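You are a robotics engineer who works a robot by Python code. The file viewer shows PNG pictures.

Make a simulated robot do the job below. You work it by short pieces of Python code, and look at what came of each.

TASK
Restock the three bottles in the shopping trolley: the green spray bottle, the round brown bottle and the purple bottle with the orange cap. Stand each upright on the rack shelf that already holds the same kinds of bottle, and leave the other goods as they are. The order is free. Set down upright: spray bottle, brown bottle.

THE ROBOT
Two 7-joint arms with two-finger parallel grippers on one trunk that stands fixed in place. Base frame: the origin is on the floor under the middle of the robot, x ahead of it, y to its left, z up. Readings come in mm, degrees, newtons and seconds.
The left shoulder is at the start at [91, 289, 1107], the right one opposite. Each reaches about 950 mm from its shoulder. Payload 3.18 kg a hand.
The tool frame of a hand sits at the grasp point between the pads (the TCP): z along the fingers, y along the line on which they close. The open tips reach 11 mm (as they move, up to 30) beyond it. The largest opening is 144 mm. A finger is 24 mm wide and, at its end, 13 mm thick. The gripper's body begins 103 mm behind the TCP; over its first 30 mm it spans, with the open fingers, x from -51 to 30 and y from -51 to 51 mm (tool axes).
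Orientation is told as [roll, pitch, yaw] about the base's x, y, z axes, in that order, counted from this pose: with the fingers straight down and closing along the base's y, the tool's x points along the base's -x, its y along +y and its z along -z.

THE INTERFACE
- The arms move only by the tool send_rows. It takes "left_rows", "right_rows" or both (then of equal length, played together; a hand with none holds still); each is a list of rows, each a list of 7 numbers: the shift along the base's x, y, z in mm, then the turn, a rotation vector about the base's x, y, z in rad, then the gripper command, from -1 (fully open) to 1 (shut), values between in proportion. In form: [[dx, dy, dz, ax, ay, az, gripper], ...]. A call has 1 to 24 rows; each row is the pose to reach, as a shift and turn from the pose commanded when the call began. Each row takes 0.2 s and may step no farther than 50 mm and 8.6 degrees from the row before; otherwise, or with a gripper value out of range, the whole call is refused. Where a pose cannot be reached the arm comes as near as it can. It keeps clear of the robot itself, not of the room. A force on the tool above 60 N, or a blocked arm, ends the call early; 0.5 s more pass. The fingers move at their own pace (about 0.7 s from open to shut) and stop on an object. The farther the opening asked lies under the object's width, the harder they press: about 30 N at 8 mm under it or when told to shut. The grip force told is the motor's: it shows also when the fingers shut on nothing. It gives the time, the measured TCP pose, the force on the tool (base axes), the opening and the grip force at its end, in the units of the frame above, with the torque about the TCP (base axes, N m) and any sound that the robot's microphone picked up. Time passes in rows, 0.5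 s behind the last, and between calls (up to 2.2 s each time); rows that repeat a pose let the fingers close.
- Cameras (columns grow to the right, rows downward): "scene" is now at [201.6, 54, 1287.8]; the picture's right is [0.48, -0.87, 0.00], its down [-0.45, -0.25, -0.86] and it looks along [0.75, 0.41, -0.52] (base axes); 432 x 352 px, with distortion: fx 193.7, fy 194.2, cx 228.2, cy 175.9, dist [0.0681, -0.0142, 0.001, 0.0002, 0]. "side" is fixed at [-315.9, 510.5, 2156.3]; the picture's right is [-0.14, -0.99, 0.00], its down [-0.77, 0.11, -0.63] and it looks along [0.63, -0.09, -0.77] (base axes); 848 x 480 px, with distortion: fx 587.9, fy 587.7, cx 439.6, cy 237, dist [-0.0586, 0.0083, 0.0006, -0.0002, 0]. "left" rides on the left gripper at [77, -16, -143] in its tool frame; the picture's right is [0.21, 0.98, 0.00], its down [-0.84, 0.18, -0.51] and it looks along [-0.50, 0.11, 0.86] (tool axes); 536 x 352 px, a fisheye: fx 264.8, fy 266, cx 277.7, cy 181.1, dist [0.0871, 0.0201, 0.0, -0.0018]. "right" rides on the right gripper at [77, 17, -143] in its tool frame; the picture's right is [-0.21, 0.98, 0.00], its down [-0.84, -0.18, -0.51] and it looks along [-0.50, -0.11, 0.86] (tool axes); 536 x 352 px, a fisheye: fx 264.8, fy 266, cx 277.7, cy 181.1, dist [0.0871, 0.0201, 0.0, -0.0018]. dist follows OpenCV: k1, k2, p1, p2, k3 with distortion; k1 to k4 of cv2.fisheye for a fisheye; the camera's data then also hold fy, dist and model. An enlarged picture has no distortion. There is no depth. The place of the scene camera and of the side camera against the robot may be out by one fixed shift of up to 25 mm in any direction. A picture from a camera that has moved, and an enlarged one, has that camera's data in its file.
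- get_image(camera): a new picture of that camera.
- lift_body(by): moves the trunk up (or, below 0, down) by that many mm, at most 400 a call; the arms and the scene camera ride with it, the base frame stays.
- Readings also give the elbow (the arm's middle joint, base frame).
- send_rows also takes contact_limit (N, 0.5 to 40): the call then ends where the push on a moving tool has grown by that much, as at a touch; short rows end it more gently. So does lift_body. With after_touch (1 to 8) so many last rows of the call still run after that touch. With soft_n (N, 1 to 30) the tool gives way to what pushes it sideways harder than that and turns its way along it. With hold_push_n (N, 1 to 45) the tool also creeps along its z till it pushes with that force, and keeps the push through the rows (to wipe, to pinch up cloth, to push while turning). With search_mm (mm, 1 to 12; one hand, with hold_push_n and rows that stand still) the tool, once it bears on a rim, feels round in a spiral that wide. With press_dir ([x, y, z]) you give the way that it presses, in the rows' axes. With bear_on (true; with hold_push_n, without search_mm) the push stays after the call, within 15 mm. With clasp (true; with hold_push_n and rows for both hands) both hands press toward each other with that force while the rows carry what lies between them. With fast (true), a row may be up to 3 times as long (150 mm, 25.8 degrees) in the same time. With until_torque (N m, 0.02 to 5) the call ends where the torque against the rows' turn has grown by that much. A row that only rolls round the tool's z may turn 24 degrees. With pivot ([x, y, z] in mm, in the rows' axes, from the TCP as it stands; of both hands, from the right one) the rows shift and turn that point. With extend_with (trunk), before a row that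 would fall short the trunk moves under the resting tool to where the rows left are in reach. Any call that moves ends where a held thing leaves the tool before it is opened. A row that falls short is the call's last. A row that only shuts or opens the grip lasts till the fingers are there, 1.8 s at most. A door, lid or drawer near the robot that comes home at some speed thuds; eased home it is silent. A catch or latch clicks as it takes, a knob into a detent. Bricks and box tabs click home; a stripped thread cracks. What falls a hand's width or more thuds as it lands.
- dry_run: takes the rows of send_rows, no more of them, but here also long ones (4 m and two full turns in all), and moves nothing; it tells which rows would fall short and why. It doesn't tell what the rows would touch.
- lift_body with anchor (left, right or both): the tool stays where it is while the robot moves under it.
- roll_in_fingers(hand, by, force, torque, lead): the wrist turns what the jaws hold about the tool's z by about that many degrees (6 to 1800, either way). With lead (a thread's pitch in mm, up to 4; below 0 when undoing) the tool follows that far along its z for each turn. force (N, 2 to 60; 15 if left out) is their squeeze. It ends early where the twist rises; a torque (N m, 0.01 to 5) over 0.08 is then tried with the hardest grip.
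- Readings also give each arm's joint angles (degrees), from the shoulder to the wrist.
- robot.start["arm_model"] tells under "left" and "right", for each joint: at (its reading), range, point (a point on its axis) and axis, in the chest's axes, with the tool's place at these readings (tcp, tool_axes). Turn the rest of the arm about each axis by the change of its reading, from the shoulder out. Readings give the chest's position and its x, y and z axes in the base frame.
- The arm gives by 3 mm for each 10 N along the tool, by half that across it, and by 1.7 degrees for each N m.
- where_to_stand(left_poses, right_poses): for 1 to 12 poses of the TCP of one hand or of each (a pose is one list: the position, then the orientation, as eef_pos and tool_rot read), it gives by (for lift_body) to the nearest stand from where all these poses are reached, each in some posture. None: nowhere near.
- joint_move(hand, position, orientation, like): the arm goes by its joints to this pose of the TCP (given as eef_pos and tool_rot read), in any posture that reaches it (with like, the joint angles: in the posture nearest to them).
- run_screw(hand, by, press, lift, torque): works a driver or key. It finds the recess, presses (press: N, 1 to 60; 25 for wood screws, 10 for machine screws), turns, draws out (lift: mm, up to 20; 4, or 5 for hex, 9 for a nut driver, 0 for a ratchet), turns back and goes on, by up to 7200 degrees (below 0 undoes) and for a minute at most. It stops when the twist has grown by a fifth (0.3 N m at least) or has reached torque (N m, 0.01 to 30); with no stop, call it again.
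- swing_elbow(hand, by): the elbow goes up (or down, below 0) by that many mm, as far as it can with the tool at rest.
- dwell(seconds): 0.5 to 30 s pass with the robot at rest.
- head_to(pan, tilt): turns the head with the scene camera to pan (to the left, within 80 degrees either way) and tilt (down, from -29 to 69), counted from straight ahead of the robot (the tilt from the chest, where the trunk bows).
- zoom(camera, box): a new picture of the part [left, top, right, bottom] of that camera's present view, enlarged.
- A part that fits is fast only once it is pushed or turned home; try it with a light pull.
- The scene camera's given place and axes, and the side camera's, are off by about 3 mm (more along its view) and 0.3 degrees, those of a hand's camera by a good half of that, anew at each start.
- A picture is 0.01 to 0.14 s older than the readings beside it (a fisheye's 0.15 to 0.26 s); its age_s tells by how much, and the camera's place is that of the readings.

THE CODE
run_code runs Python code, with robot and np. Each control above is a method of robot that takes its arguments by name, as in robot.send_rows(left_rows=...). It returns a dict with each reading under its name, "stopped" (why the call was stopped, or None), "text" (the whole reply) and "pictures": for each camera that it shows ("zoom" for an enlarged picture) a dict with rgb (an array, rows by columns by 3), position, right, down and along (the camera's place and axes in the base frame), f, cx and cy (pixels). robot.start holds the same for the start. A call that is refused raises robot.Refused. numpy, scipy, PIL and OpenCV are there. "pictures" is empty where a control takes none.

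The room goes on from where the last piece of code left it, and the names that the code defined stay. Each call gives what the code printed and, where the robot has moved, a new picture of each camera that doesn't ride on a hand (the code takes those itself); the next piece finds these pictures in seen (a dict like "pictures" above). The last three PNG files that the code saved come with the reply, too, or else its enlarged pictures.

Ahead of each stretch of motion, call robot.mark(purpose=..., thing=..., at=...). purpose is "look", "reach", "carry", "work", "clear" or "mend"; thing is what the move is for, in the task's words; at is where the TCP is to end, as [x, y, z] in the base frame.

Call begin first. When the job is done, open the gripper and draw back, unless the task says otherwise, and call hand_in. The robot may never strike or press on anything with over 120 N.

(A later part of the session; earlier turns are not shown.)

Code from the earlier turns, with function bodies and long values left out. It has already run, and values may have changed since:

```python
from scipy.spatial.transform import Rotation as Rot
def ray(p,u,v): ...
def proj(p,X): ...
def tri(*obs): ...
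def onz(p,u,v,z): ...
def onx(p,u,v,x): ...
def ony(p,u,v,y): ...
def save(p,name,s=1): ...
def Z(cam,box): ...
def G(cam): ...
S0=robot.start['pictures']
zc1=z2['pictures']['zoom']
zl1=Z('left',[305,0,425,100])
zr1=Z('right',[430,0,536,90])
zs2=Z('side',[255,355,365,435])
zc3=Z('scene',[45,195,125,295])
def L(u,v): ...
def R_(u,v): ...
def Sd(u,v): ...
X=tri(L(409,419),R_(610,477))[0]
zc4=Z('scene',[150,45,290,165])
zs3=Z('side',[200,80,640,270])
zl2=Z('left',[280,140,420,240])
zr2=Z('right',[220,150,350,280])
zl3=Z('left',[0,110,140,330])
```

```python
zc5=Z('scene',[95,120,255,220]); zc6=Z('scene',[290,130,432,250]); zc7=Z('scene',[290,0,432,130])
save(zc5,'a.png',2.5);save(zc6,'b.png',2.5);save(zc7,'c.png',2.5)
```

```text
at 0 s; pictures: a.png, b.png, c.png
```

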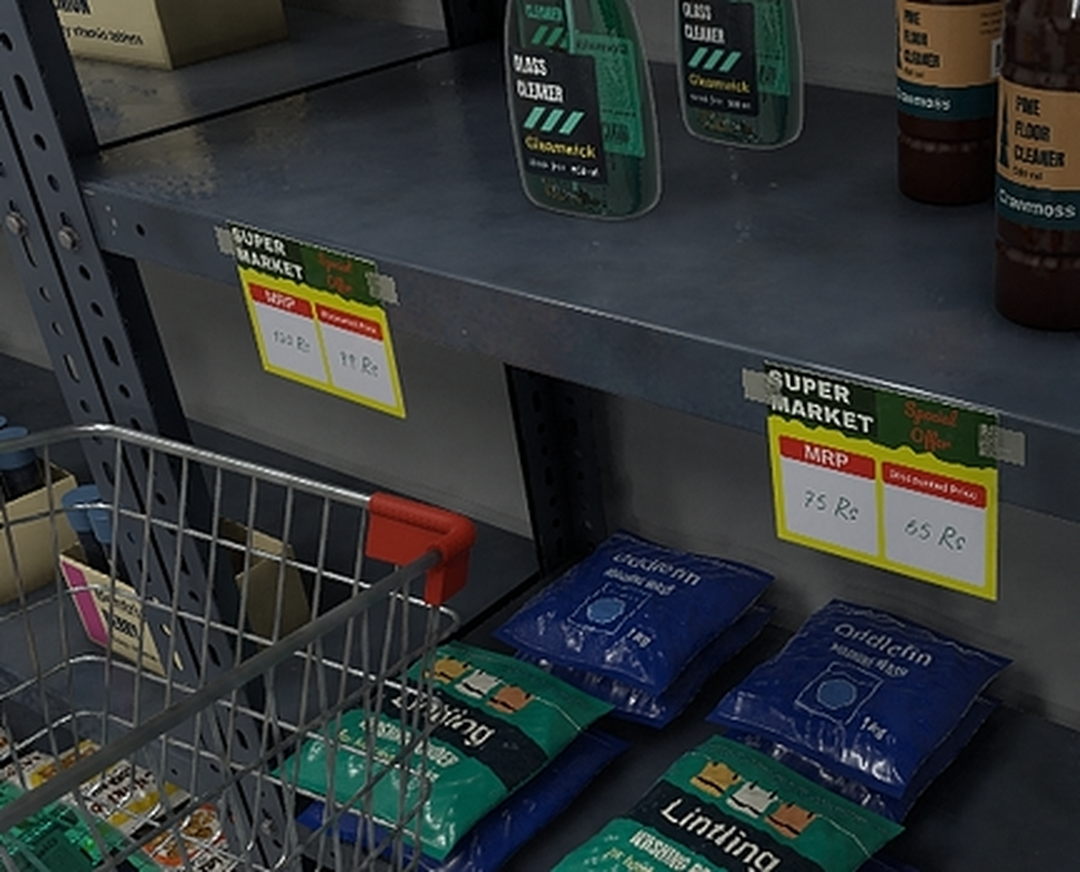

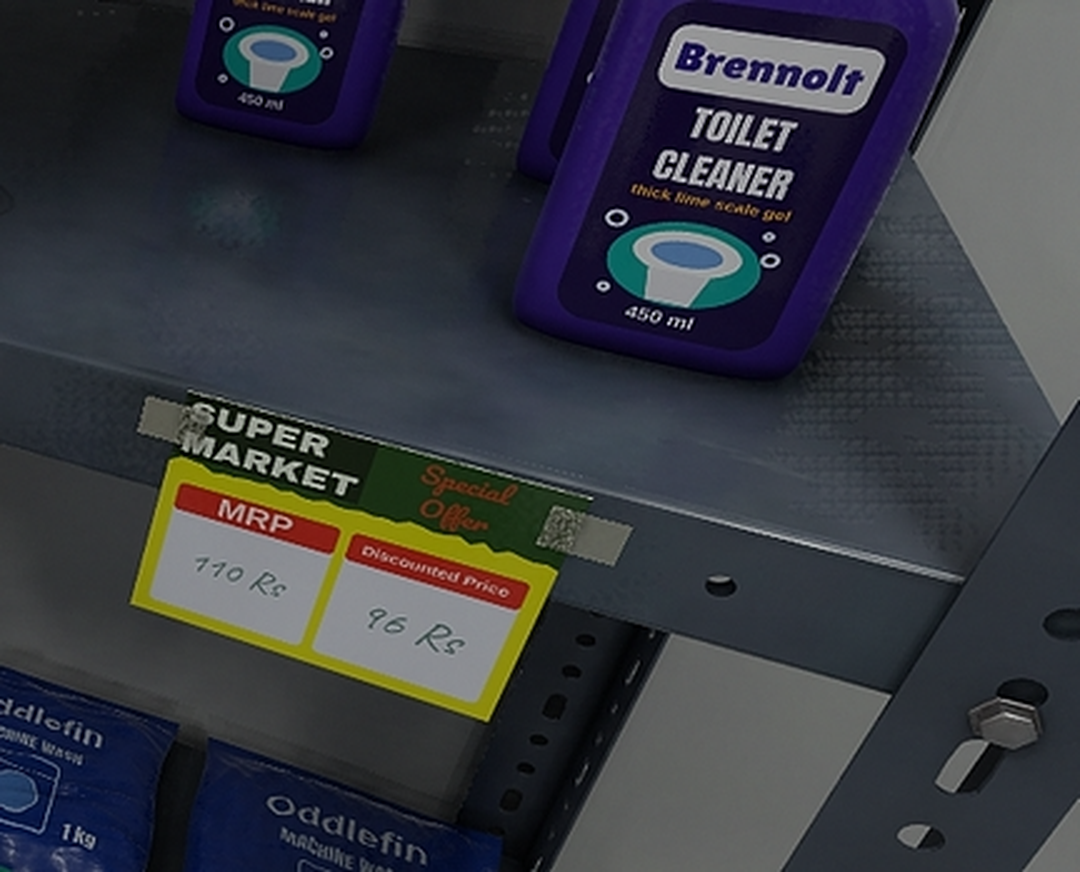

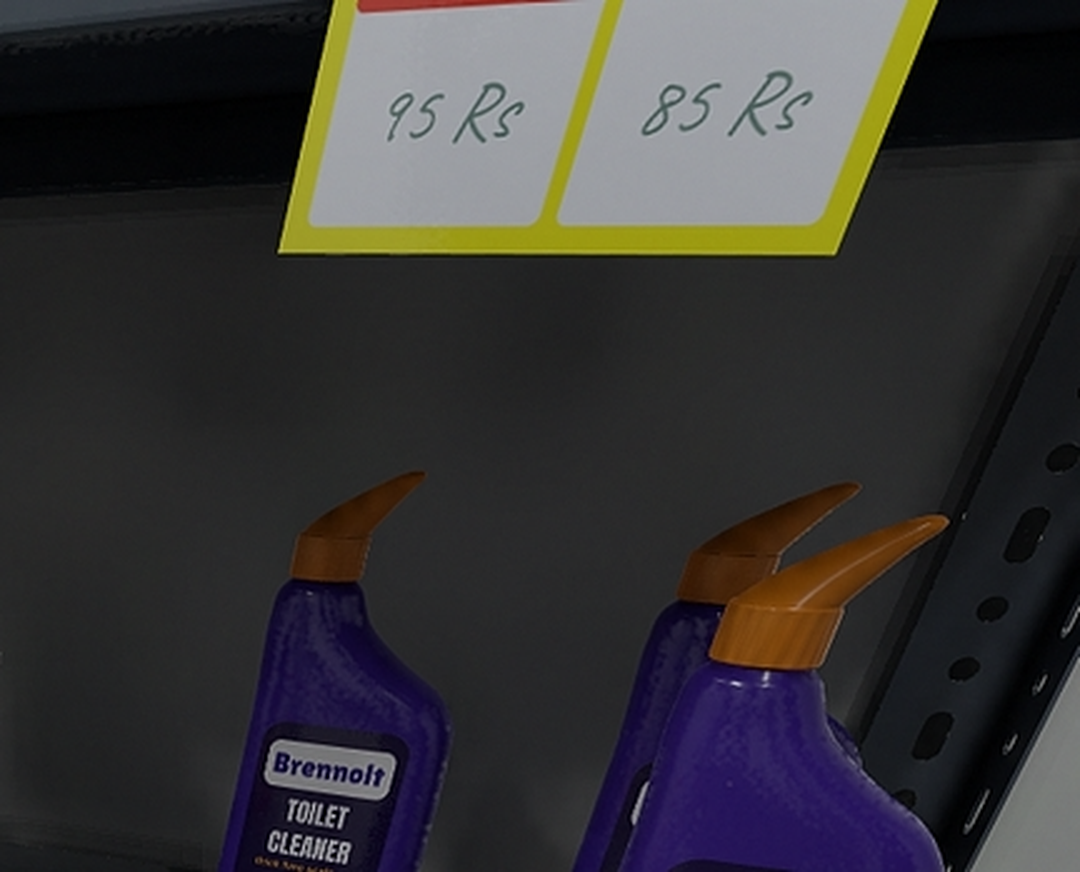

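```python
from scipy.optimize import least_squares
sc={'zl1':2,'zr1':2,'zs2':1.5,'zc3':2.5,'zl2':2,'zr2':2,'zl3':2,'zc4':2.5,'zc5':2.5,'zc6':2.5,'zc7':2.5,'zs3':1.5}
camof={'l':'left','r':'right','s':'side','c':'scene'}
P={
'bcap':[('zl1',409,419),('zr1',610,477),('zs2',841,328),('zc3',416,438)],
'otip':[('zl1',828,739),('zr1',1013,535),('zs2',296,172),('zc3',337,149)],
'ytop':[('zl1',667,565),('zs2',565,185),('zc3',320,200)],
'A_bl':[('zl2',582,520),('zc5',265,370),('zs3',257,603)],
'A_br':[('zl2',219,448),('zc5',405,417),('zs3',390,590)],
'A_tl':[('zl2',669,704),('zc5',226,222),('zs3',240,536)],
'A_tr':[('zl2',249,627),('zc5',378,262),('zs3',383,525)],
'B_bl':[('zc5',779,537),('zs3',673,557)],
'B_br':[('zc5',997,599),('zs3',802,541)],
'C_bl':[('zr2',806,342),('zl3',691,153),('zc6',131,603),('zs3',989,520)],
'C_br':[('zr2',445,401),('zl3',470,111),('zc6',488,721),('zs3',1115,507)],
'C_tl':[('zr2',846,530),('zl3',541,218),('zc6',188,391),('zs3',1003,452)],
'C_tr':[('zr2',435,591),('zc6',592,497)],
'bolt':[('zr2',82,566),('zl3',103,92),('zc6',1004,724),('zs3',1246,455)],
'U_bl':[('zc7',278,252),('zs3',1007,193)],
'U_br':[('zc7',835,254),('zs3',1160,183)],
'ptip':[('zl3',244,989),('zc7',423,473)],
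'fcap':[('zc4',804,293),('zs3',768,215)],
'red':[('zl2',323,388),('zc5',374,493),('zs3',356,636)],
}
names=list(P)
cams=['left','right','side','scene']
def adj(p,cam,prm):
    i=cams.index(cam); dp=prm[3+6*i:6+6*i].copy(); r=Rot.from_rotvec(prm[6+6*i:9+6*i]).as_matrix()
    if cam in('side','scene'): dp=dp+prm[:3]
    q=dict(p); q['position']=p['position']+dp
    for k in('right','down','along'): q[k]=r@p[k]
    return q
X0=np.array([tri(*[(globals()[n],u/sc[n],v/sc[n]) for n,u,v in P[k]])[0] for k in names])
def res(x):
    prm=x[:27];Xs=x[27:].reshape(-1,3);r=[]
    for k,X in zip(names,Xs):
        for n,u,v in P[k]:
            q=adj(globals()[n],camof[n[1]],prm)
            r+=list((proj(q,X)[0]*sc[n]-[u,v])/2.0)
    r+=list(prm[:3]/14)
    for i,c in enumerate(cams):
        s=1 if i>1 else .55
        r+=list(prm[3+6*i:6+6*i]/(2.5*s))+list(prm[6+6*i:9+6*i]/np.radians(.25*s))
    return np.array(r)
sol=least_squares(res,np.r_[np.zeros(27),X0.ravel()],loss='soft_l1')
prm=sol.x[:27];print(prm[:3].round(1));print(prm[3:].reshape(4,6)[:,:3].round(1),np.degrees(prm[3:].reshape(4,6)[:,3:]).round(2))
r=res(sol.x);i=0
for k,X in zip(names,sol.x[27:].reshape(-1,3)):
    n=len(P[k]);print(k,X.round(1),(r[i:i+2*n]*2).round(0));i+=2*n
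```

```text
[-14.2   1.6  -3.5]
[[-0.1  0.8  0.6]
 [ 0.2 -0.8 -0.6]
 [ 0.1 -0.4 -0.9]
 [-0.4  0.4  0.7]] [[ 0.01 -0.   -0.02]
 [-0.4  -0.01 -0.02]
 [ 0.06  0.15 -0.1 ]
 [ 0.26  0.    0.18]]
bcap [319.9 689.2 781.6] [ 1. -1.  0.  1.  0.  2.  3. -2.]
otip [374.2 835.2 811.8] [-0.  2. -1. -1.  0.  0. -3. -0.]
ytop [343.3 754.5 844.2] [ 1.  1.  0. -1. -1.  2.]
A_bl [659.4 782.7 903.7] [ 0.  0. -0.  0.  0.  0.]
A_br [658.5 657.7 902.6] [ 1.  0. -0.  0.  3. -0.]
A_tl [ 658.9  779.  1004.2] [ 0. -1.  1. -1. -1. -1.]
A_tr [ 660.3  655.2 1001.1] [-1. -0. -1.  1. -3. -4.]
B_bl [662.1 392.  899.8] [ 0. -0. -0.  0.]
B_br [661.6 267.  904.5] [-0.  0.  0. -1.]
C_bl [659.8  84.  904.7] [-0.  1. -0.  0. -1.  0. -0.  1.]
C_br [659.3 -40.1 903.4] [-0.  1. -0. -1.  0.  0. -2.  2.]
C_tl [ 660.9   82.6 1003.7] [-0. -0. -0.  1. -1.  0.  2. -1.]
C_tr [ 658.2  -41.1 1004.3] [ 0. -0.  0.  0.]
bolt [ 656.1 -158.3  965. ] [ 0. -1.  0.  1.  1. -1.  1.  1.]
U_bl [ 660.6  125.9 1309.3] [ 0. -0. -0.  0.]
U_br [ 660.6    1.8 1305.1] [ 0. -0. -1.  0.]
ptip [ 922.8   88.4 1241.5] [-0.  0. -0.  1.]
fcap [ 775.   291.9 1212. ] [ 0. -0. -0.  1.]
red [662.1 705.3 834.1] [ 0. -2.  2. -1. -3. -1.]
at 0 s; pictures: none, as the robot has not moved
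```

```python
def C(n): return adj(globals()[n],camof[n[1]],prm)
def O(n,u,v): return (C(n),u/sc[n],v/sc[n])
zS=1005
def oz(n,u,v,z=zS): return onz(*O(n,u,v),z)
print('brown front: front base', oz('zs3',760,406), oz('zc4',775,795))
print('brown back L', oz('zs3',608,321), oz('zc4',655,659))
print('brown back R', oz('zc4',890,698))
print('purple back L base corners', oz('zs3',892,269),oz('zs3',975,267), oz('zc6',182,118),oz('zc6',360,148))
print('purple front R base', oz('zs3',1078,360),oz('zs3',1163,357),oz('zc6',520,325),oz('zc6',795,378))
print('spray back L', oz('zs3',243,326),oz('zs3',322,316))
print('spray front', oz('zc4',205,662),oz('zc4',325,674),oz('zs3',395,428))
print('spray back R', oz('zc4',378,585),oz('zc4',480,598))
print('upper tag L', [onx(*O('zs3',u,v),660) for u,v in [(122,282),(290,263),(84,177),(262,156)]])
print('upper shelf lip', [onx(*O('zs3',u,v),661) for u,v in [(700,165),(700,118),(20,180),(20,230)]])
print('posts', [onx(*O('zs3',u,v),660) for u,v in [(70,550),(1228,430)]])
side0=adj(S0['side'],'side',prm);scene0=adj(S0['scene'],'scene',prm);left0=adj(S0['left'],'left',prm);right0=adj(S0['right'],'right',prm)
zs4=Z('side',[150,250,470,480]);sc['zs4']=1.5;save(zs4,'a.png',1.5)
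zl4=Z('left',[270,0,536,200]);sc['zl4']=2;save(zl4,'b.png',2)
zc8=Z('scene',[0,150,190,352]);sc['zc8']=2.5;save(zc8,'c.png',2.5)
```

```text
brown front: front base [ 748.2  296.6 1005. ] [ 753.  282. 1005.]
brown back L [ 883.5  426.  1005. ] [ 887.9  413.2 1005. ]
brown back R [ 893.7  276.9 1005. ]
purple back L base corners [ 918.7  132.2 1005. ] [ 909.8   48.1 1005. ] [ 918.4  130.1 1005. ] [ 920.4   48.5 1005. ]
purple front R base [ 765.5  -17.7 1005. ] [ 758.  -100.2 1005. ] [ 767.7  -20.  1005. ] [ 772.6 -106.3 1005. ]
spray back L [ 927.   782.4 1005. ] [ 930.4  705.4 1005. ]
spray front [ 762.6  633.1 1005. ] [ 779.7  561.6 1005. ] [ 768.2  638.2 1005. ]
spray back R [ 926.6  634.8 1005. ] [ 935.   561.6 1005. ]
upper tag L [array([ 660. ,  802.5, 1303.9]), array([ 660. ,  678.1, 1307.1]), array([ 660. ,  803.2, 1401.9]), array([ 660. ,  679.2, 1406.4])]
upper shelf lip [array([ 661. ,  367.2, 1363.2]), array([ 661. ,  367.3, 1405.3]), array([ 661. ,  846.6, 1403.4]), array([ 661. ,  859.8, 1359.9])]
posts [array([ 660. ,  924.4, 1006.5]), array([ 660. , -132.1, 1001. ])]
at 0 s; pictures: a.png, b.png, c.png
```

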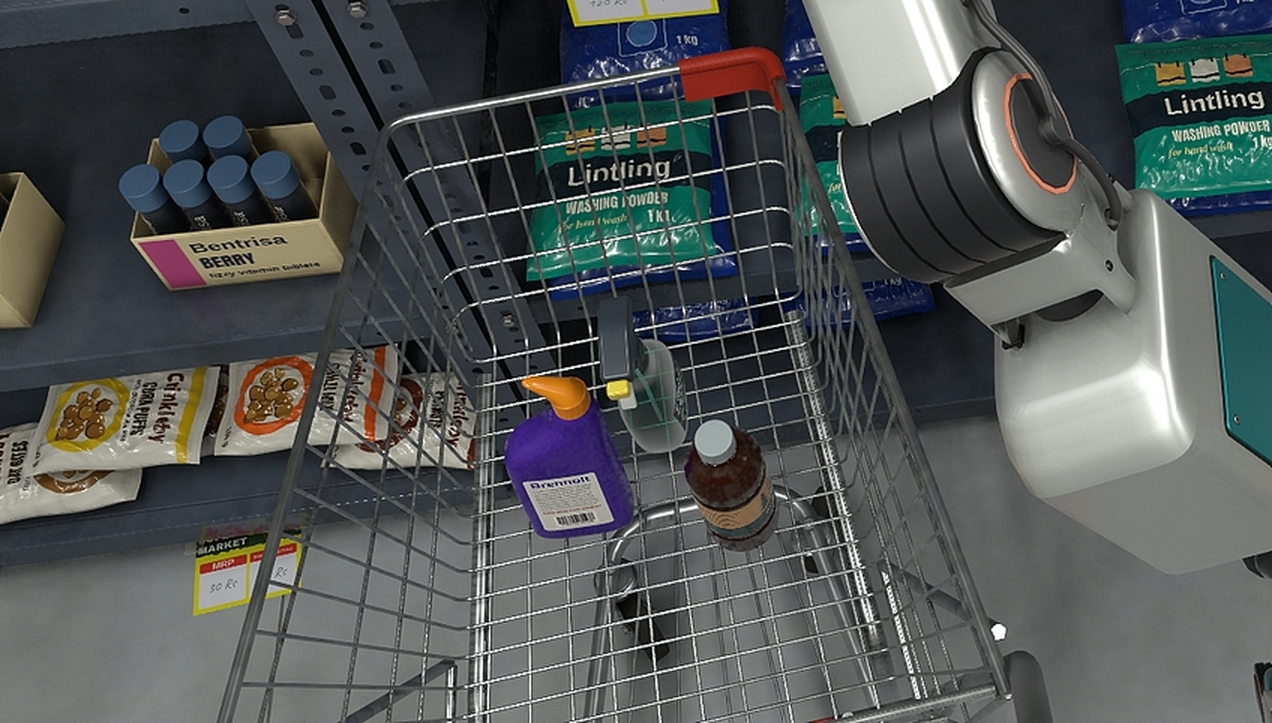

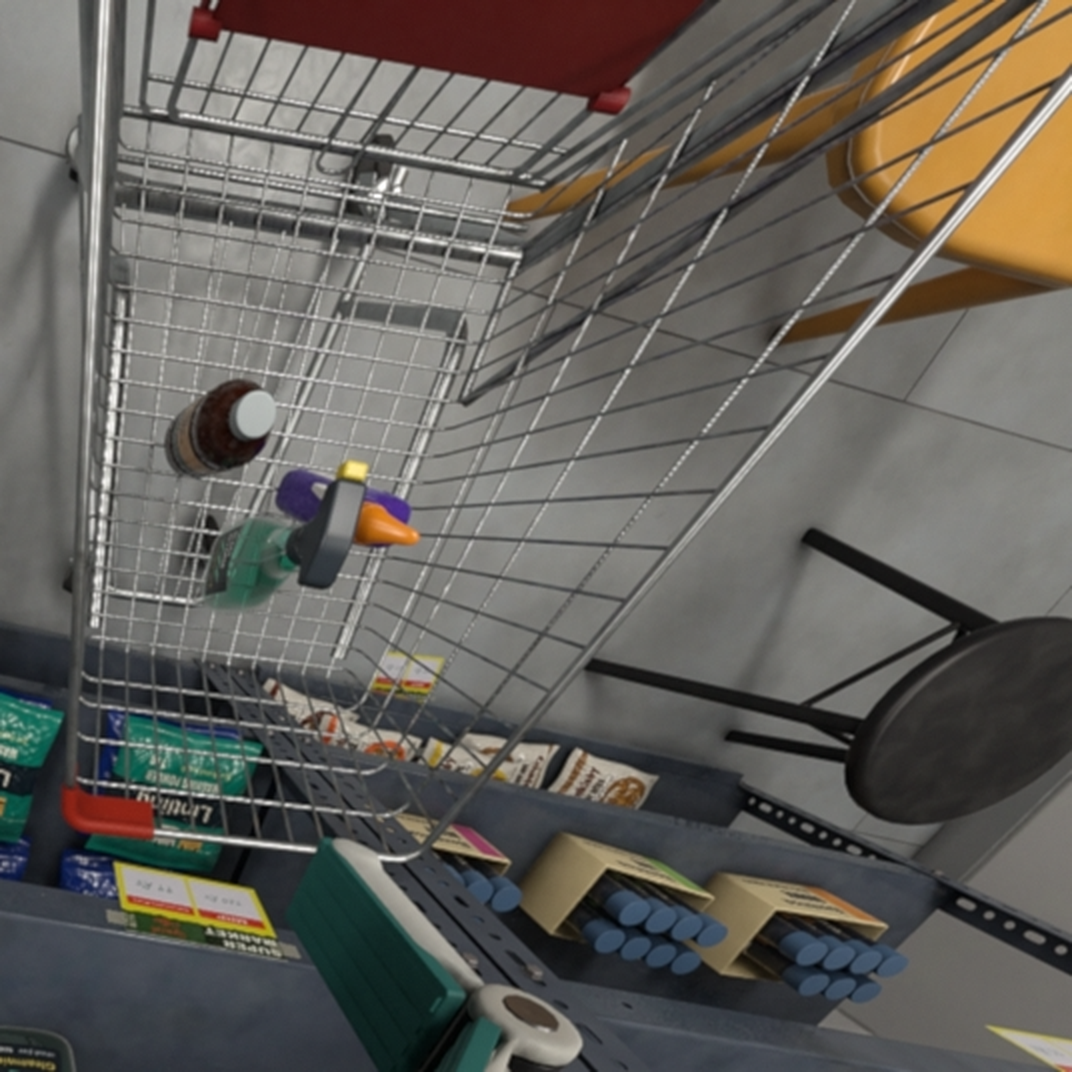

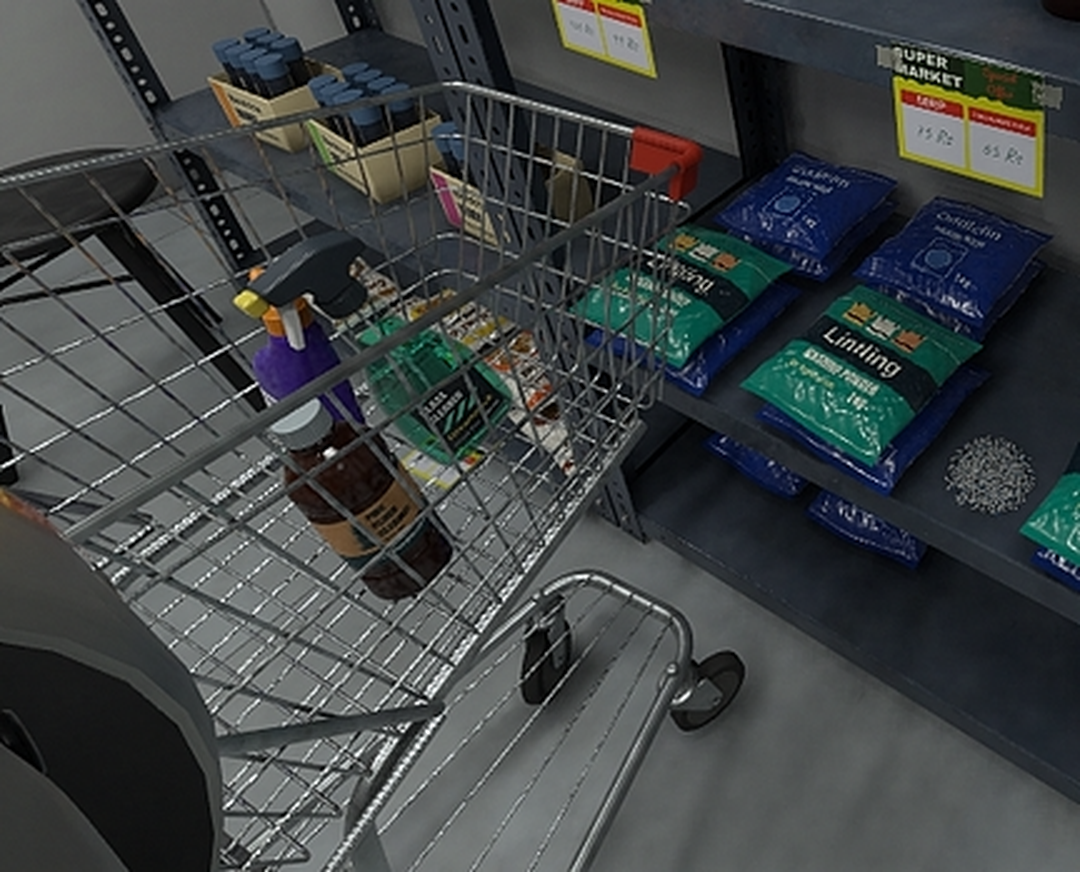

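```python
def plane(n,a,b):
    o,d1=ray(*O(n,*a));_,d2=ray(*O(n,*b));nn=np.cross(d1,d2);nn/=np.linalg.norm(nn);return o,nn
def online(n,a,pl):
    o,d=ray(*O(n,*a));t=((pl[0]-o)@pl[1])/(d@pl[1]);return (o+t*d).round(0)
pr=plane('zc8',(680,175),(70,535))
print('right rim',[online('zs4',a,pr) for a in [(780,85),(890,385),(1003,690)]],[online('zl4',a,pr) for a in [(70,780),(88,400),(105,0)]])
pl=plane('zc8',(430,90),(0,185))
print('left rim',[online('zs4',a,pl) for a in [(385,140),(300,445),(228,723)]],[online('zl4',a,pl) for a in [(430,840),(770,430),(1072,85)]])
print('seat', tri(O('zl4',205,25),O('zs4',820,721)))
print('front left corner',tri(O('zs4',398,120),O('zl4',400,857),O('zc8',455,86)))
print('floor tube ends',tri(O('zs4',795,313),O('zl4',95,626),O('zc8',640,425)),tri(O('zs4',485,375),O('zl4',342,657)))
# brown base
for z in (560,570,580,590):
    print(z,oz('zs2',925,657,z),oz('zc3',660,805,z),'purple',oz('zs2',335,612,z),oz('zs2',600,588,z),'spray',oz('zs2',685,373,z),oz('zc3',735,535,z),oz('zc3',855,420,z))
print('spray head back', tri(O('zl1',560,872),O('zr1',840,710)), 'trigger tip',tri(O('zl1',560,605),O('zr1',737,541),O('zs2',600,243),O('zc3',423,301)))
print('ytop',tri(O('zl1',667,565),O('zs2',565,185),O('zc3',320,200)))
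```

```text
right rim [array([629., 616., 826.]), array([284., 541., 907.]), array([ 35., 487., 967.])] [array([625., 616., 826.]), array([346., 554., 893.]), array([194., 520., 930.])]
left rim [array([616., 961., 829.]), array([303., 976., 896.]), array([ 92., 983., 943.])] [array([613., 965., 828.]), array([273., 975., 903.]), array([123., 990., 932.])]
seat (array([108.6, 606.6, 712.7]), [16.6, 16.6])
front left corner (array([635.1, 950. , 827.4]), [2.2, 3.4, 3.1])
floor tube ends (array([534.5, 635.8, 575.9]), [2.1, 2.2, 1.1]) (array([506.3, 926.6, 586. ]), [0.1, 0.1])
560 [312.1 694.8 560. ] [322.8 674.2 560. ] purple [352.6 878.  560. ] [348.8 795.5 560. ] spray [417.2 768.5 560. ] [420.3 770.1 560. ] [493.8 780.6 560. ]
570 [308.1 693.6 570. ] [320.9 665.6 570. ] purple [348.4 875.7 570. ] [344.5 793.7 570. ] spray [412.5 766.9 570. ] [417.1 760.2 570. ] [489.5 770.6 570. ]
580 [304.1 692.5 580. ] [319.  657.1 580. ] purple [344.1 873.4 580. ] [340.3 791.9 580. ] spray [407.8 765.2 580. ] [413.9 750.4 580. ] [485.3 760.6 580. ]
590 [300.  691.3 590. ] [317.1 648.6 590. ] purple [339.8 871.1 590. ] [336.  790.2 590. ] spray [403.1 763.6 590. ] [410.7 740.5 590. ] [481.1 750.6 590. ]
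spray head back (array([423.7, 758.7, 842.6]), [0.1, 0.1]) trigger tip (array([356.1, 754.5, 781.1]), [2.0, 1.6, 2.0, 1.8])
ytop (array([343.4, 754.5, 844.6]), [0.3, 0.5, 0.6])
at 0 s; pictures: none, as the robot has not moved
```

```python
zl5=Z('left',[280,0,400,30]);sc['zl5']=2;save(zl5,'a.png',2)
zs5=Z('side',[280,420,460,480]);sc['zs5']=1.5;save(zs5,'b.png',1.5)
zr3=Z('right',[360,0,536,60]);sc['zr3']=2;save(zr3,'c.png',2)
```

```text
at 0 s; pictures: a.png, b.png, c.png
```

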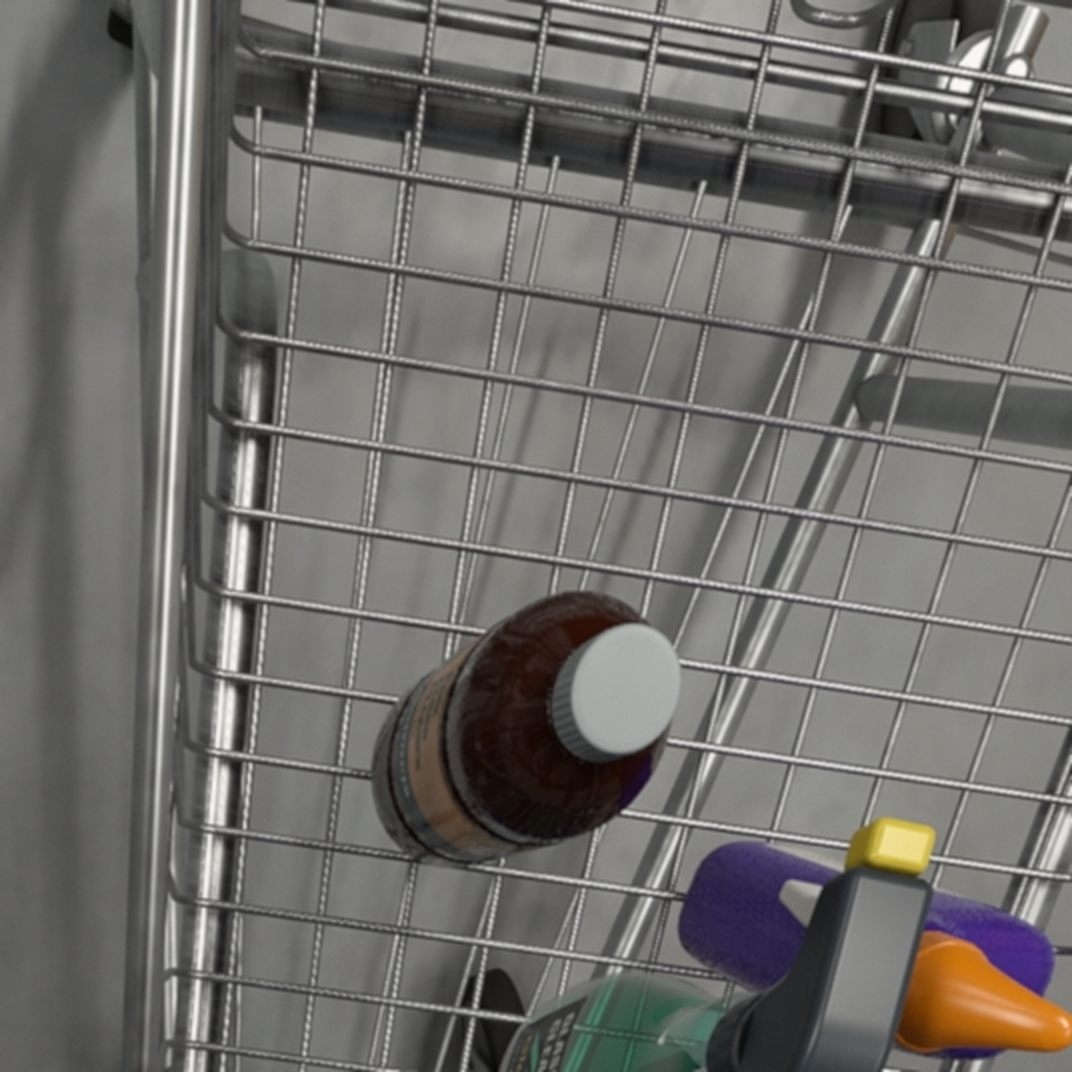

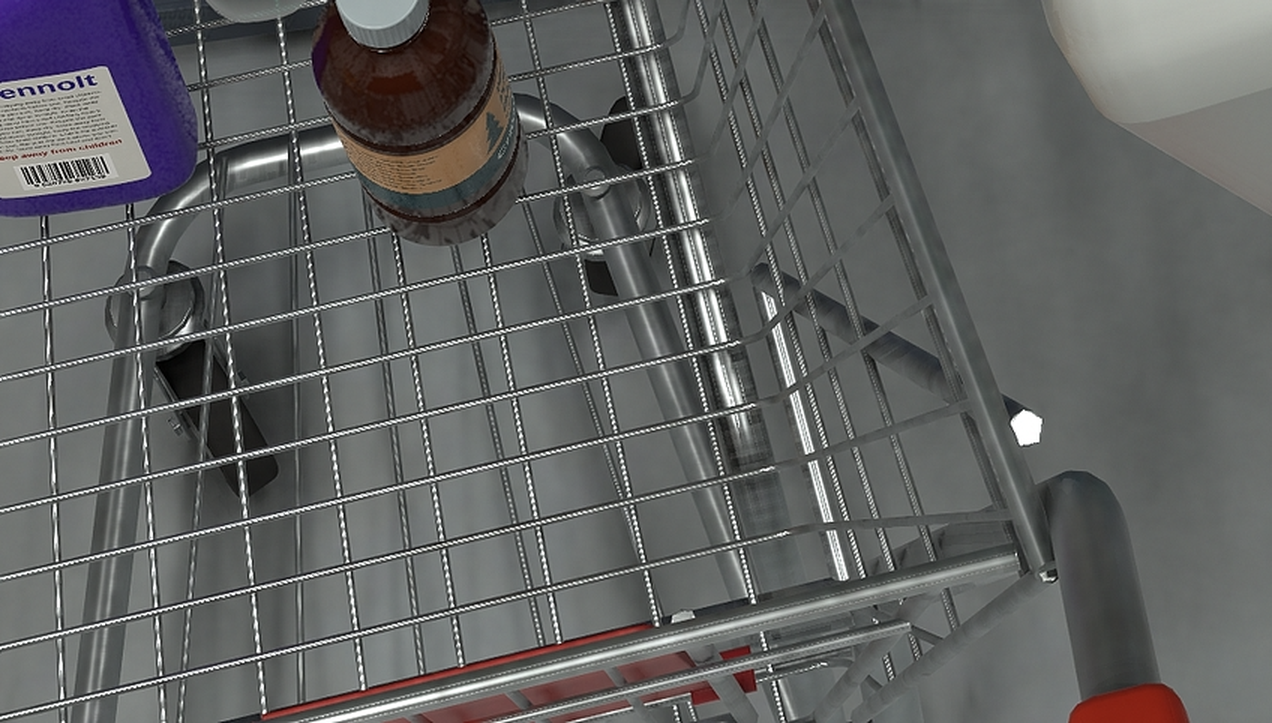

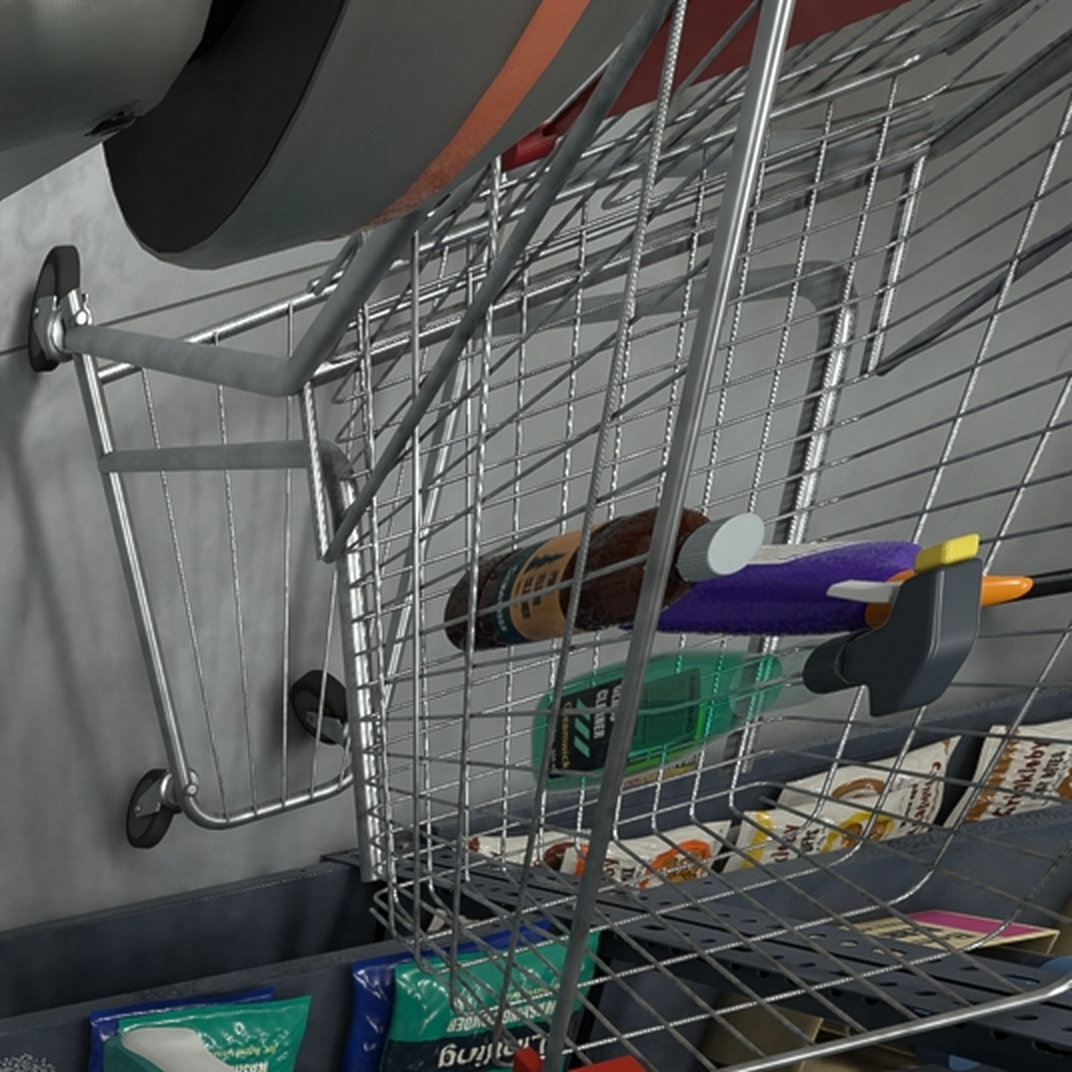

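```python
print('flap corner',tri(O('zl4',195,25),O('zr3',505,160)),tri(O('zl4',195,25),O('zr3',505,160),O('zs5',752,672)))
print('bar end',online('zs5',(1030,555),pr))
print('gate bottom',tri(O('zl4',147,105),O('zr3',320,290)),tri(O('zl4',545,185),O('zr3',915,62)))
print('diag foot',tri(O('zl4',465,402),O('zr3',880,372)))
def Rm(rpy): return Rot.from_euler('xyz',rpy,degrees=True).as_matrix()@np.diag([-1.,1,-1])
for a in (30,35,40,45):
    pit=-(90-a)
    for nm,pos,yaw in [('brown',[325,689,720],0),('purple',[375,820,760],0),('spray',[400,757,760],0),('pb',[770,420,1160],0),('pp',[770,90,1160],0),('ps',[770,745,1190],0)]:
        r=robot.where_to_stand(left_poses=[pos+[0,pit,yaw]])
        print(a,nm,r['text'][:200].replace('\n',' | '))
```

```text
flap corner (array([ 98.3, 585.9, 678.3]), [1.2, 1.2]) (array([ 99.3, 583.8, 681.8]), [2.4, 0.9, 1.8])
bar end [ 37. 488. 965.]
gate bottom (array([102.7, 571.3, 523.7]), [8.2, 8.2]) (array([ 71. , 956. , 517.5]), [5.3, 5.3])
diag foot (array([247.3, 947.9, 567.3]), [0.8, 0.8])
30 brown by: 0.0
30 purple by: -100.0
30 spray by: 0.0
30 pb by: 0.0
30 pp by: 0.0
30 ps by: None
35 brown by: 0.0
35 purple by: -100.0
35 spray by: 0.0
35 pb by: 0.0
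35 pp by: 0.0
35 ps by: None
40 brown by: 0.0
40 purple by: -100.0
40 spray by: 0.0
40 pb by: 0.0
40 pp by: 0.0
40 ps by: None
45 brown by: 0.0
45 purple by: 0.0
45 spray by: 0.0
45 pb by: 0.0
45 pp by: 0.0
45 ps by: None
at 0 s; pictures: scene, side
```

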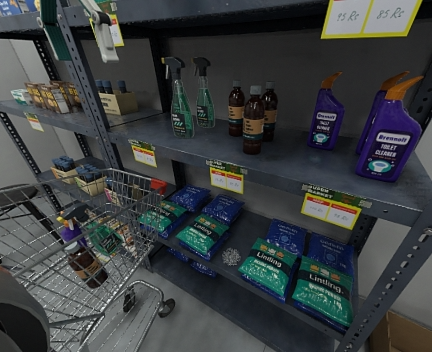

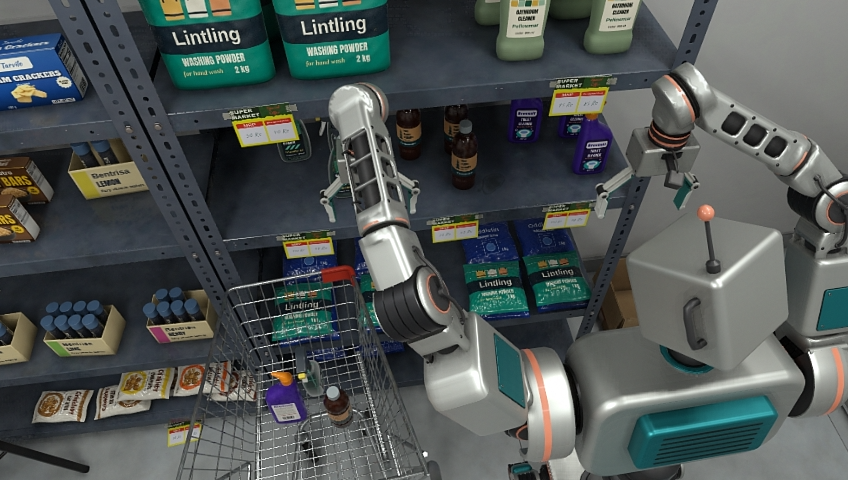

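```python
zp=Z('scene',[295,65,360,155]);sc['zp']=2.5;camof['p']='scene';save(zp,'a.png',2.5)
zq=Z('scene',[155,52,225,142]);sc['zq']=2.5;camof['q']='scene';save(zq,'b.png',2.5)
zp2=Z('scene',[345,60,432,190]);sc['zp2']=2.5;save(zp2,'c.png',2.5)
AM=robot.start['arm_model']
def fk(q,ch=None,hand='left'):
    m=AM[hand];R=np.eye(3);t=np.zeros(3);pts=[];axs=[]
    for i in range(7):
        p=np.array(m['point'][i]);a=np.array(m['axis'][i]);a=a/np.linalg.norm(a)
        pts.append(R@p+t);axs.append(R@a)
        Ri=Rot.from_rotvec(a*np.radians(q[i]-m['at'][i])).as_matrix()
        t=t+R@(p-Ri@p);R=R@Ri
    tcp=R@np.array(m['tcp'])+t;T=R@np.array(m['tool_axes']).T
    cp,ca=ch if ch is not None else CH
    return cp+ca@tcp,ca@T,[cp+ca@p for p in pts],[ca@a for a in axs]
CH=(np.array(robot.start['chest position']),np.array(robot.start['chest axes']).T)
t,T,pts,axs=fk(robot.start['left_joint angles']);print(t.round(1),T.round(3),np.round(pts))
print(proj(C('zs3'),np.array(pts+[t]))*1.5)
d=robot.dry_run(left_rows=[[-200,150,-200,0,-0.8,0,0]]);print({k:v for k,v in d.items() if k!='pictures'})
```

```text
[ 459.   534.3 1285.5] [[-1.     0.001  0.001]
 [ 0.001  1.     0.001]
 [-0.001  0.001 -1.   ]] [[  91.  216. 1107.]
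 [  91.  289. 1107.]
 [  99.  349. 1198.]
 [ 150.  485. 1410.]
 [ 242.  512. 1467.]
 [ 459.  534. 1536.]
 [ 459.  534. 1481.]]
[[1051.80374419 1005.20586508]
 [ 942.95657484 1020.1466561 ]
 [ 860.74162971  959.26394613]
 [ 617.02077234  726.69491561]
 [ 542.09867059  528.37345239]
 [ 464.41155272  169.05869695]
 [ 474.07325611  242.37255564]
 [ 502.70779553  459.69799281]]
{'stopped': None, 'text': 'every row is in reach', 'every row is in reach': ''}
at 0 s; pictures: scene, side, a.png, b.png, c.png
```

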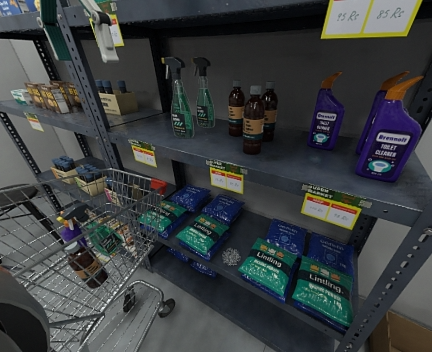

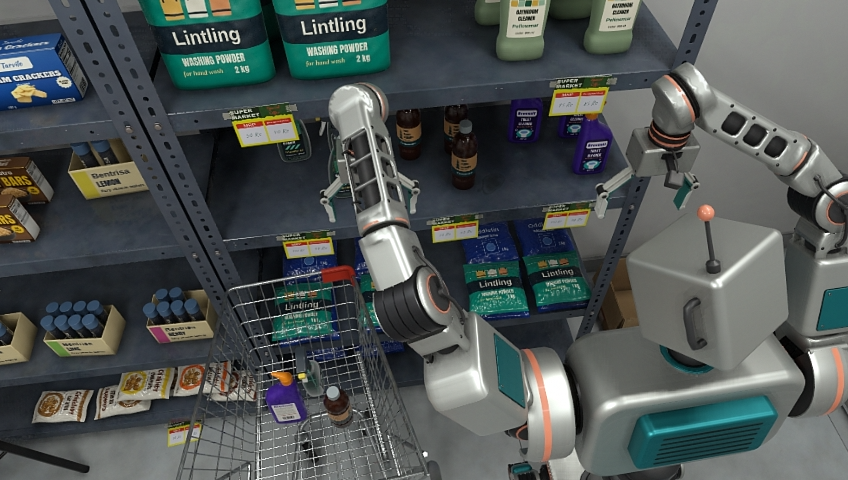

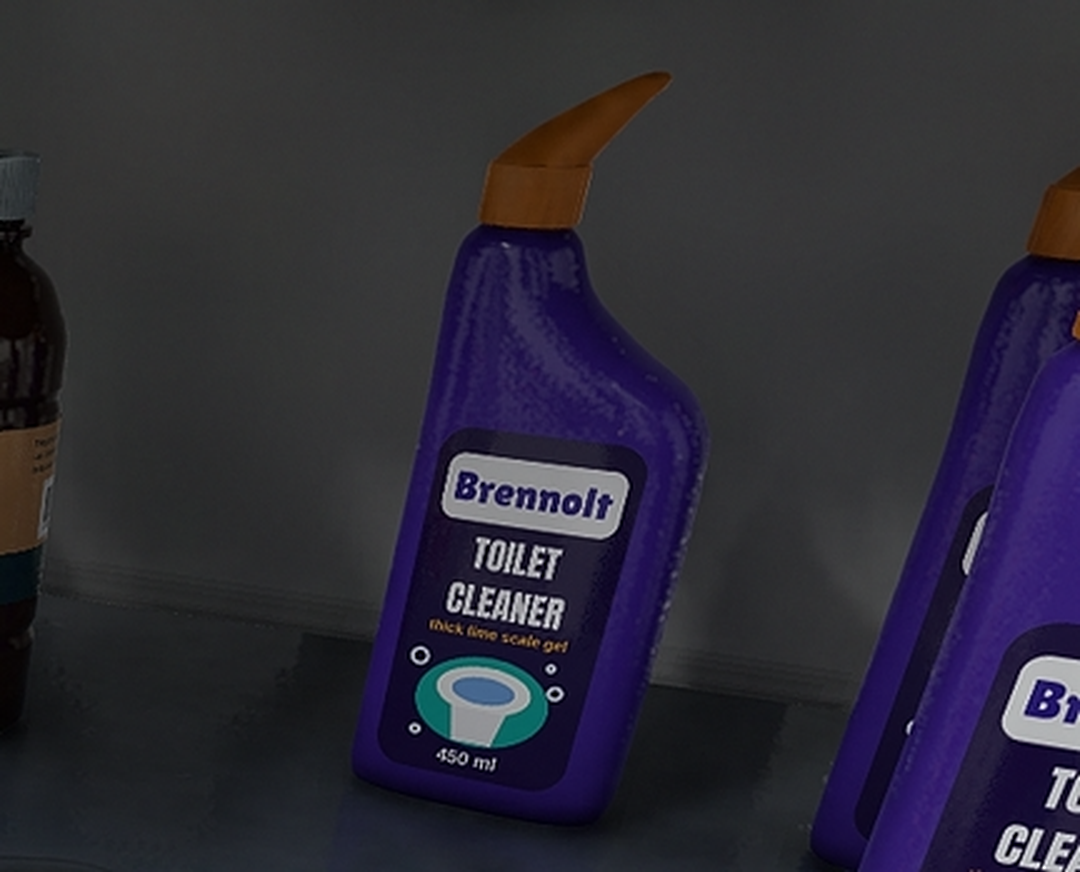

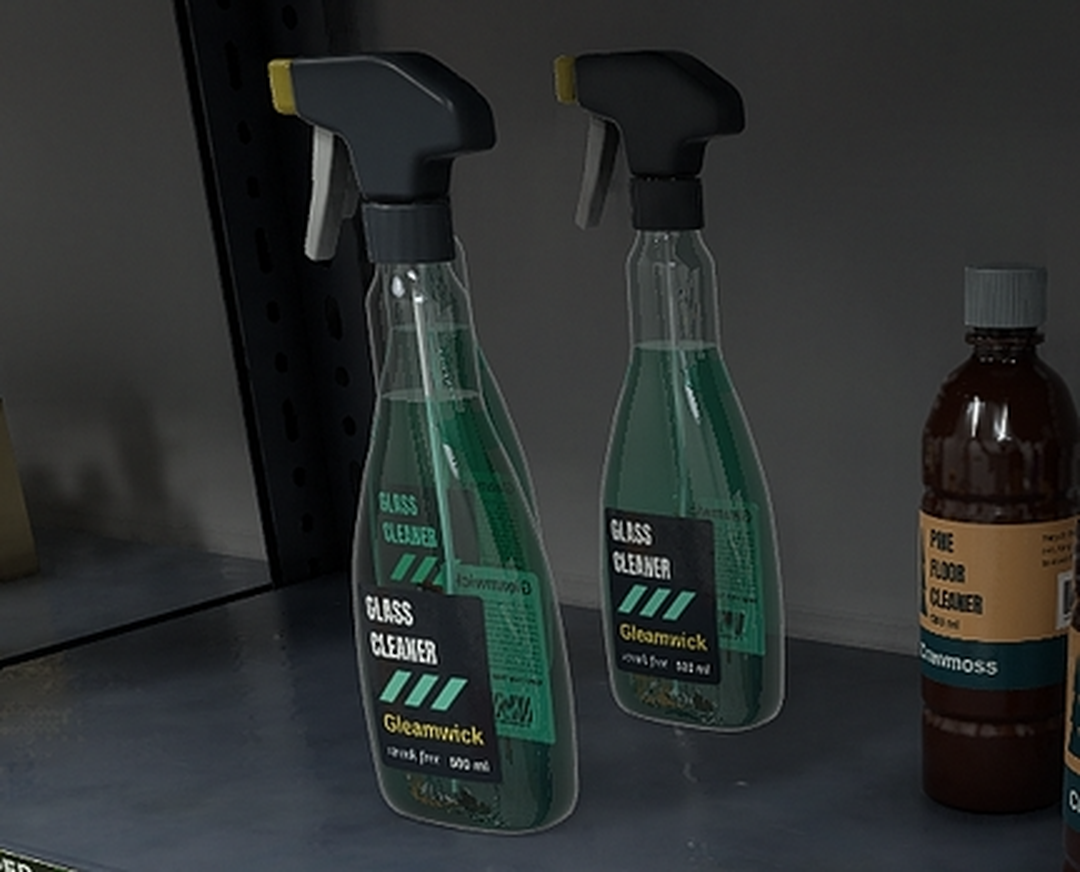

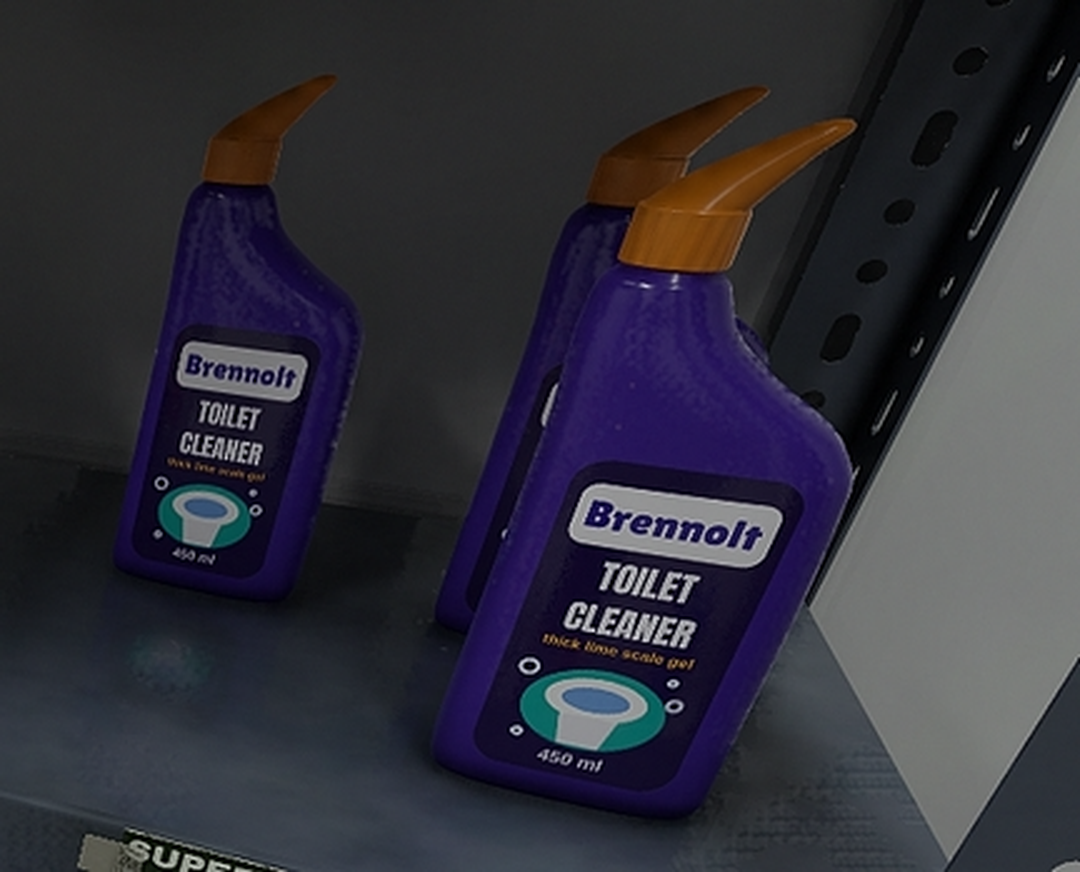

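```python
xp=930
pp=[(352,768),(385,610),(420,440),(440,320),(458,255),(481,224),(489,164),(670,73),(594,163),(581,228),(590,285),(625,335),(690,385),(709,430),(690,540),(650,680),(612,810)]
print('purple');print(np.array([onx(*O('zp',u,v),xp)[1:]-[0,zS] for u,v in pp]).round(0).tolist())
print('front purple', np.array([onx(*O('zp2',u,v),778)[1:]-[0,zS] for u,v in [(432,755),(500,560),(565,365),(618,262),(636,210),(855,122),(752,213),(728,272),(852,465),(775,650),(700,800)]]).round(0).tolist())
xs=782
ps=[(270,62),(272,108),(410,52),(495,130),(490,150),(452,160),(450,205),(455,260),(365,205),(370,260),(366,300),(470,300),(378,395),(482,395),(352,540),(550,560),(356,670),(577,700),(385,800),(575,805),(320,260),(325,130)]
print('spray');print(np.array([onx(*O('zq',u,v),xs)[1:]-[0,zS] for u,v in ps]).round(0).tolist())
# brown: radius at heights
Bx=np.array([779,290.])
def rad(n,u,v,c):
    o,d=ray(*O(n,u,v));t=((c-o[:2])@d[:2])/(d[:2]@d[:2]);X=o+t*d
    return round(float(d[0]*(X[1]-c[1])-d[1]*(X[0]-c[0]))/np.hypot(*d[:2]),1),round(float(X[2]-zS))
print('brown',[rad('zc4',u,v,Bx) for u,v in [(765,292),(844,292),(763,347),(841,350),(770,368),(832,368),(735,405),(862,405),(720,450),(874,450),(713,530),(868,530),(709,650),(856,650),(709,760),(846,760)]])
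Sx=np.array([782,597.])
print('spray r',[rad('zq',u,v,Sx) for u,v in ps[6:20]])
```

```text
purple
[[135.0, 1.0], [136.0, 62.0], [136.0, 122.0], [138.0, 161.0], [137.0, 182.0], [132.0, 191.0], [134.0, 209.0], [88.0, 236.0], [103.0, 211.0], [102.0, 192.0], [95.0, 175.0], [82.0, 161.0], [59.0, 148.0], [50.0, 134.0], [46.0, 99.0], [46.0, 51.0], [46.0, 2.0]]
front purple [[-18.0, 0.0], [-16.0, 85.0], [-14.0, 157.0], [-18.0, 192.0], [-18.0, 208.0], [-64.0, 237.0], [-48.0, 210.0], [-48.0, 192.0], [-102.0, 135.0], [-106.0, 68.0], [-106.0, 5.0]]
spray
[[656.0, 274.0], [659.0, 260.0], [590.0, 277.0], [555.0, 254.0], [558.0, 248.0], [576.0, 245.0], [579.0, 230.0], [580.0, 213.0], [620.0, 229.0], [621.0, 211.0], [626.0, 198.0], [575.0, 200.0], [626.0, 164.0], [574.0, 168.0], [651.0, 108.0], [550.0, 111.0], [660.0, 54.0], [543.0, 58.0], [655.0, -2.0], [550.0, 14.0], [646.0, 210.0], [634.0, 253.0]]
brown [(np.float64(18.9), 207), (np.float64(-12.3), 207), (np.float64(18.5), 186), (np.float64(-12.9), 186), (np.float64(15.3), 178), (np.float64(-9.8), 179), (np.float64(28.9), 164), (np.float64(-23.1), 165), (np.float64(34.4), 146), (np.float64(-29.6), 147), (np.float64(36.1), 112), (np.float64(-30.1), 114), (np.float64(36.0), 58), (np.float64(-29.7), 61), (np.float64(34.1), 5), (np.float64(-29.6), 8)]
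spray r [(np.float64(-13.3), 230), (np.float64(-12.8), 212), (np.float64(16.5), 230), (np.float64(17.4), 213), (np.float64(20.7), 199), (np.float64(-16.6), 198), (np.float64(21.1), 167), (np.float64(-17.0), 166), (np.float64(38.3), 116), (np.float64(-36.3), 104), (np.float64(44.2), 66), (np.float64(-41.6), 48), (np.float64(40.6), 12), (np.float64(-36.5), 3)]
at 0 s; pictures: none, as the robot has not moved
```

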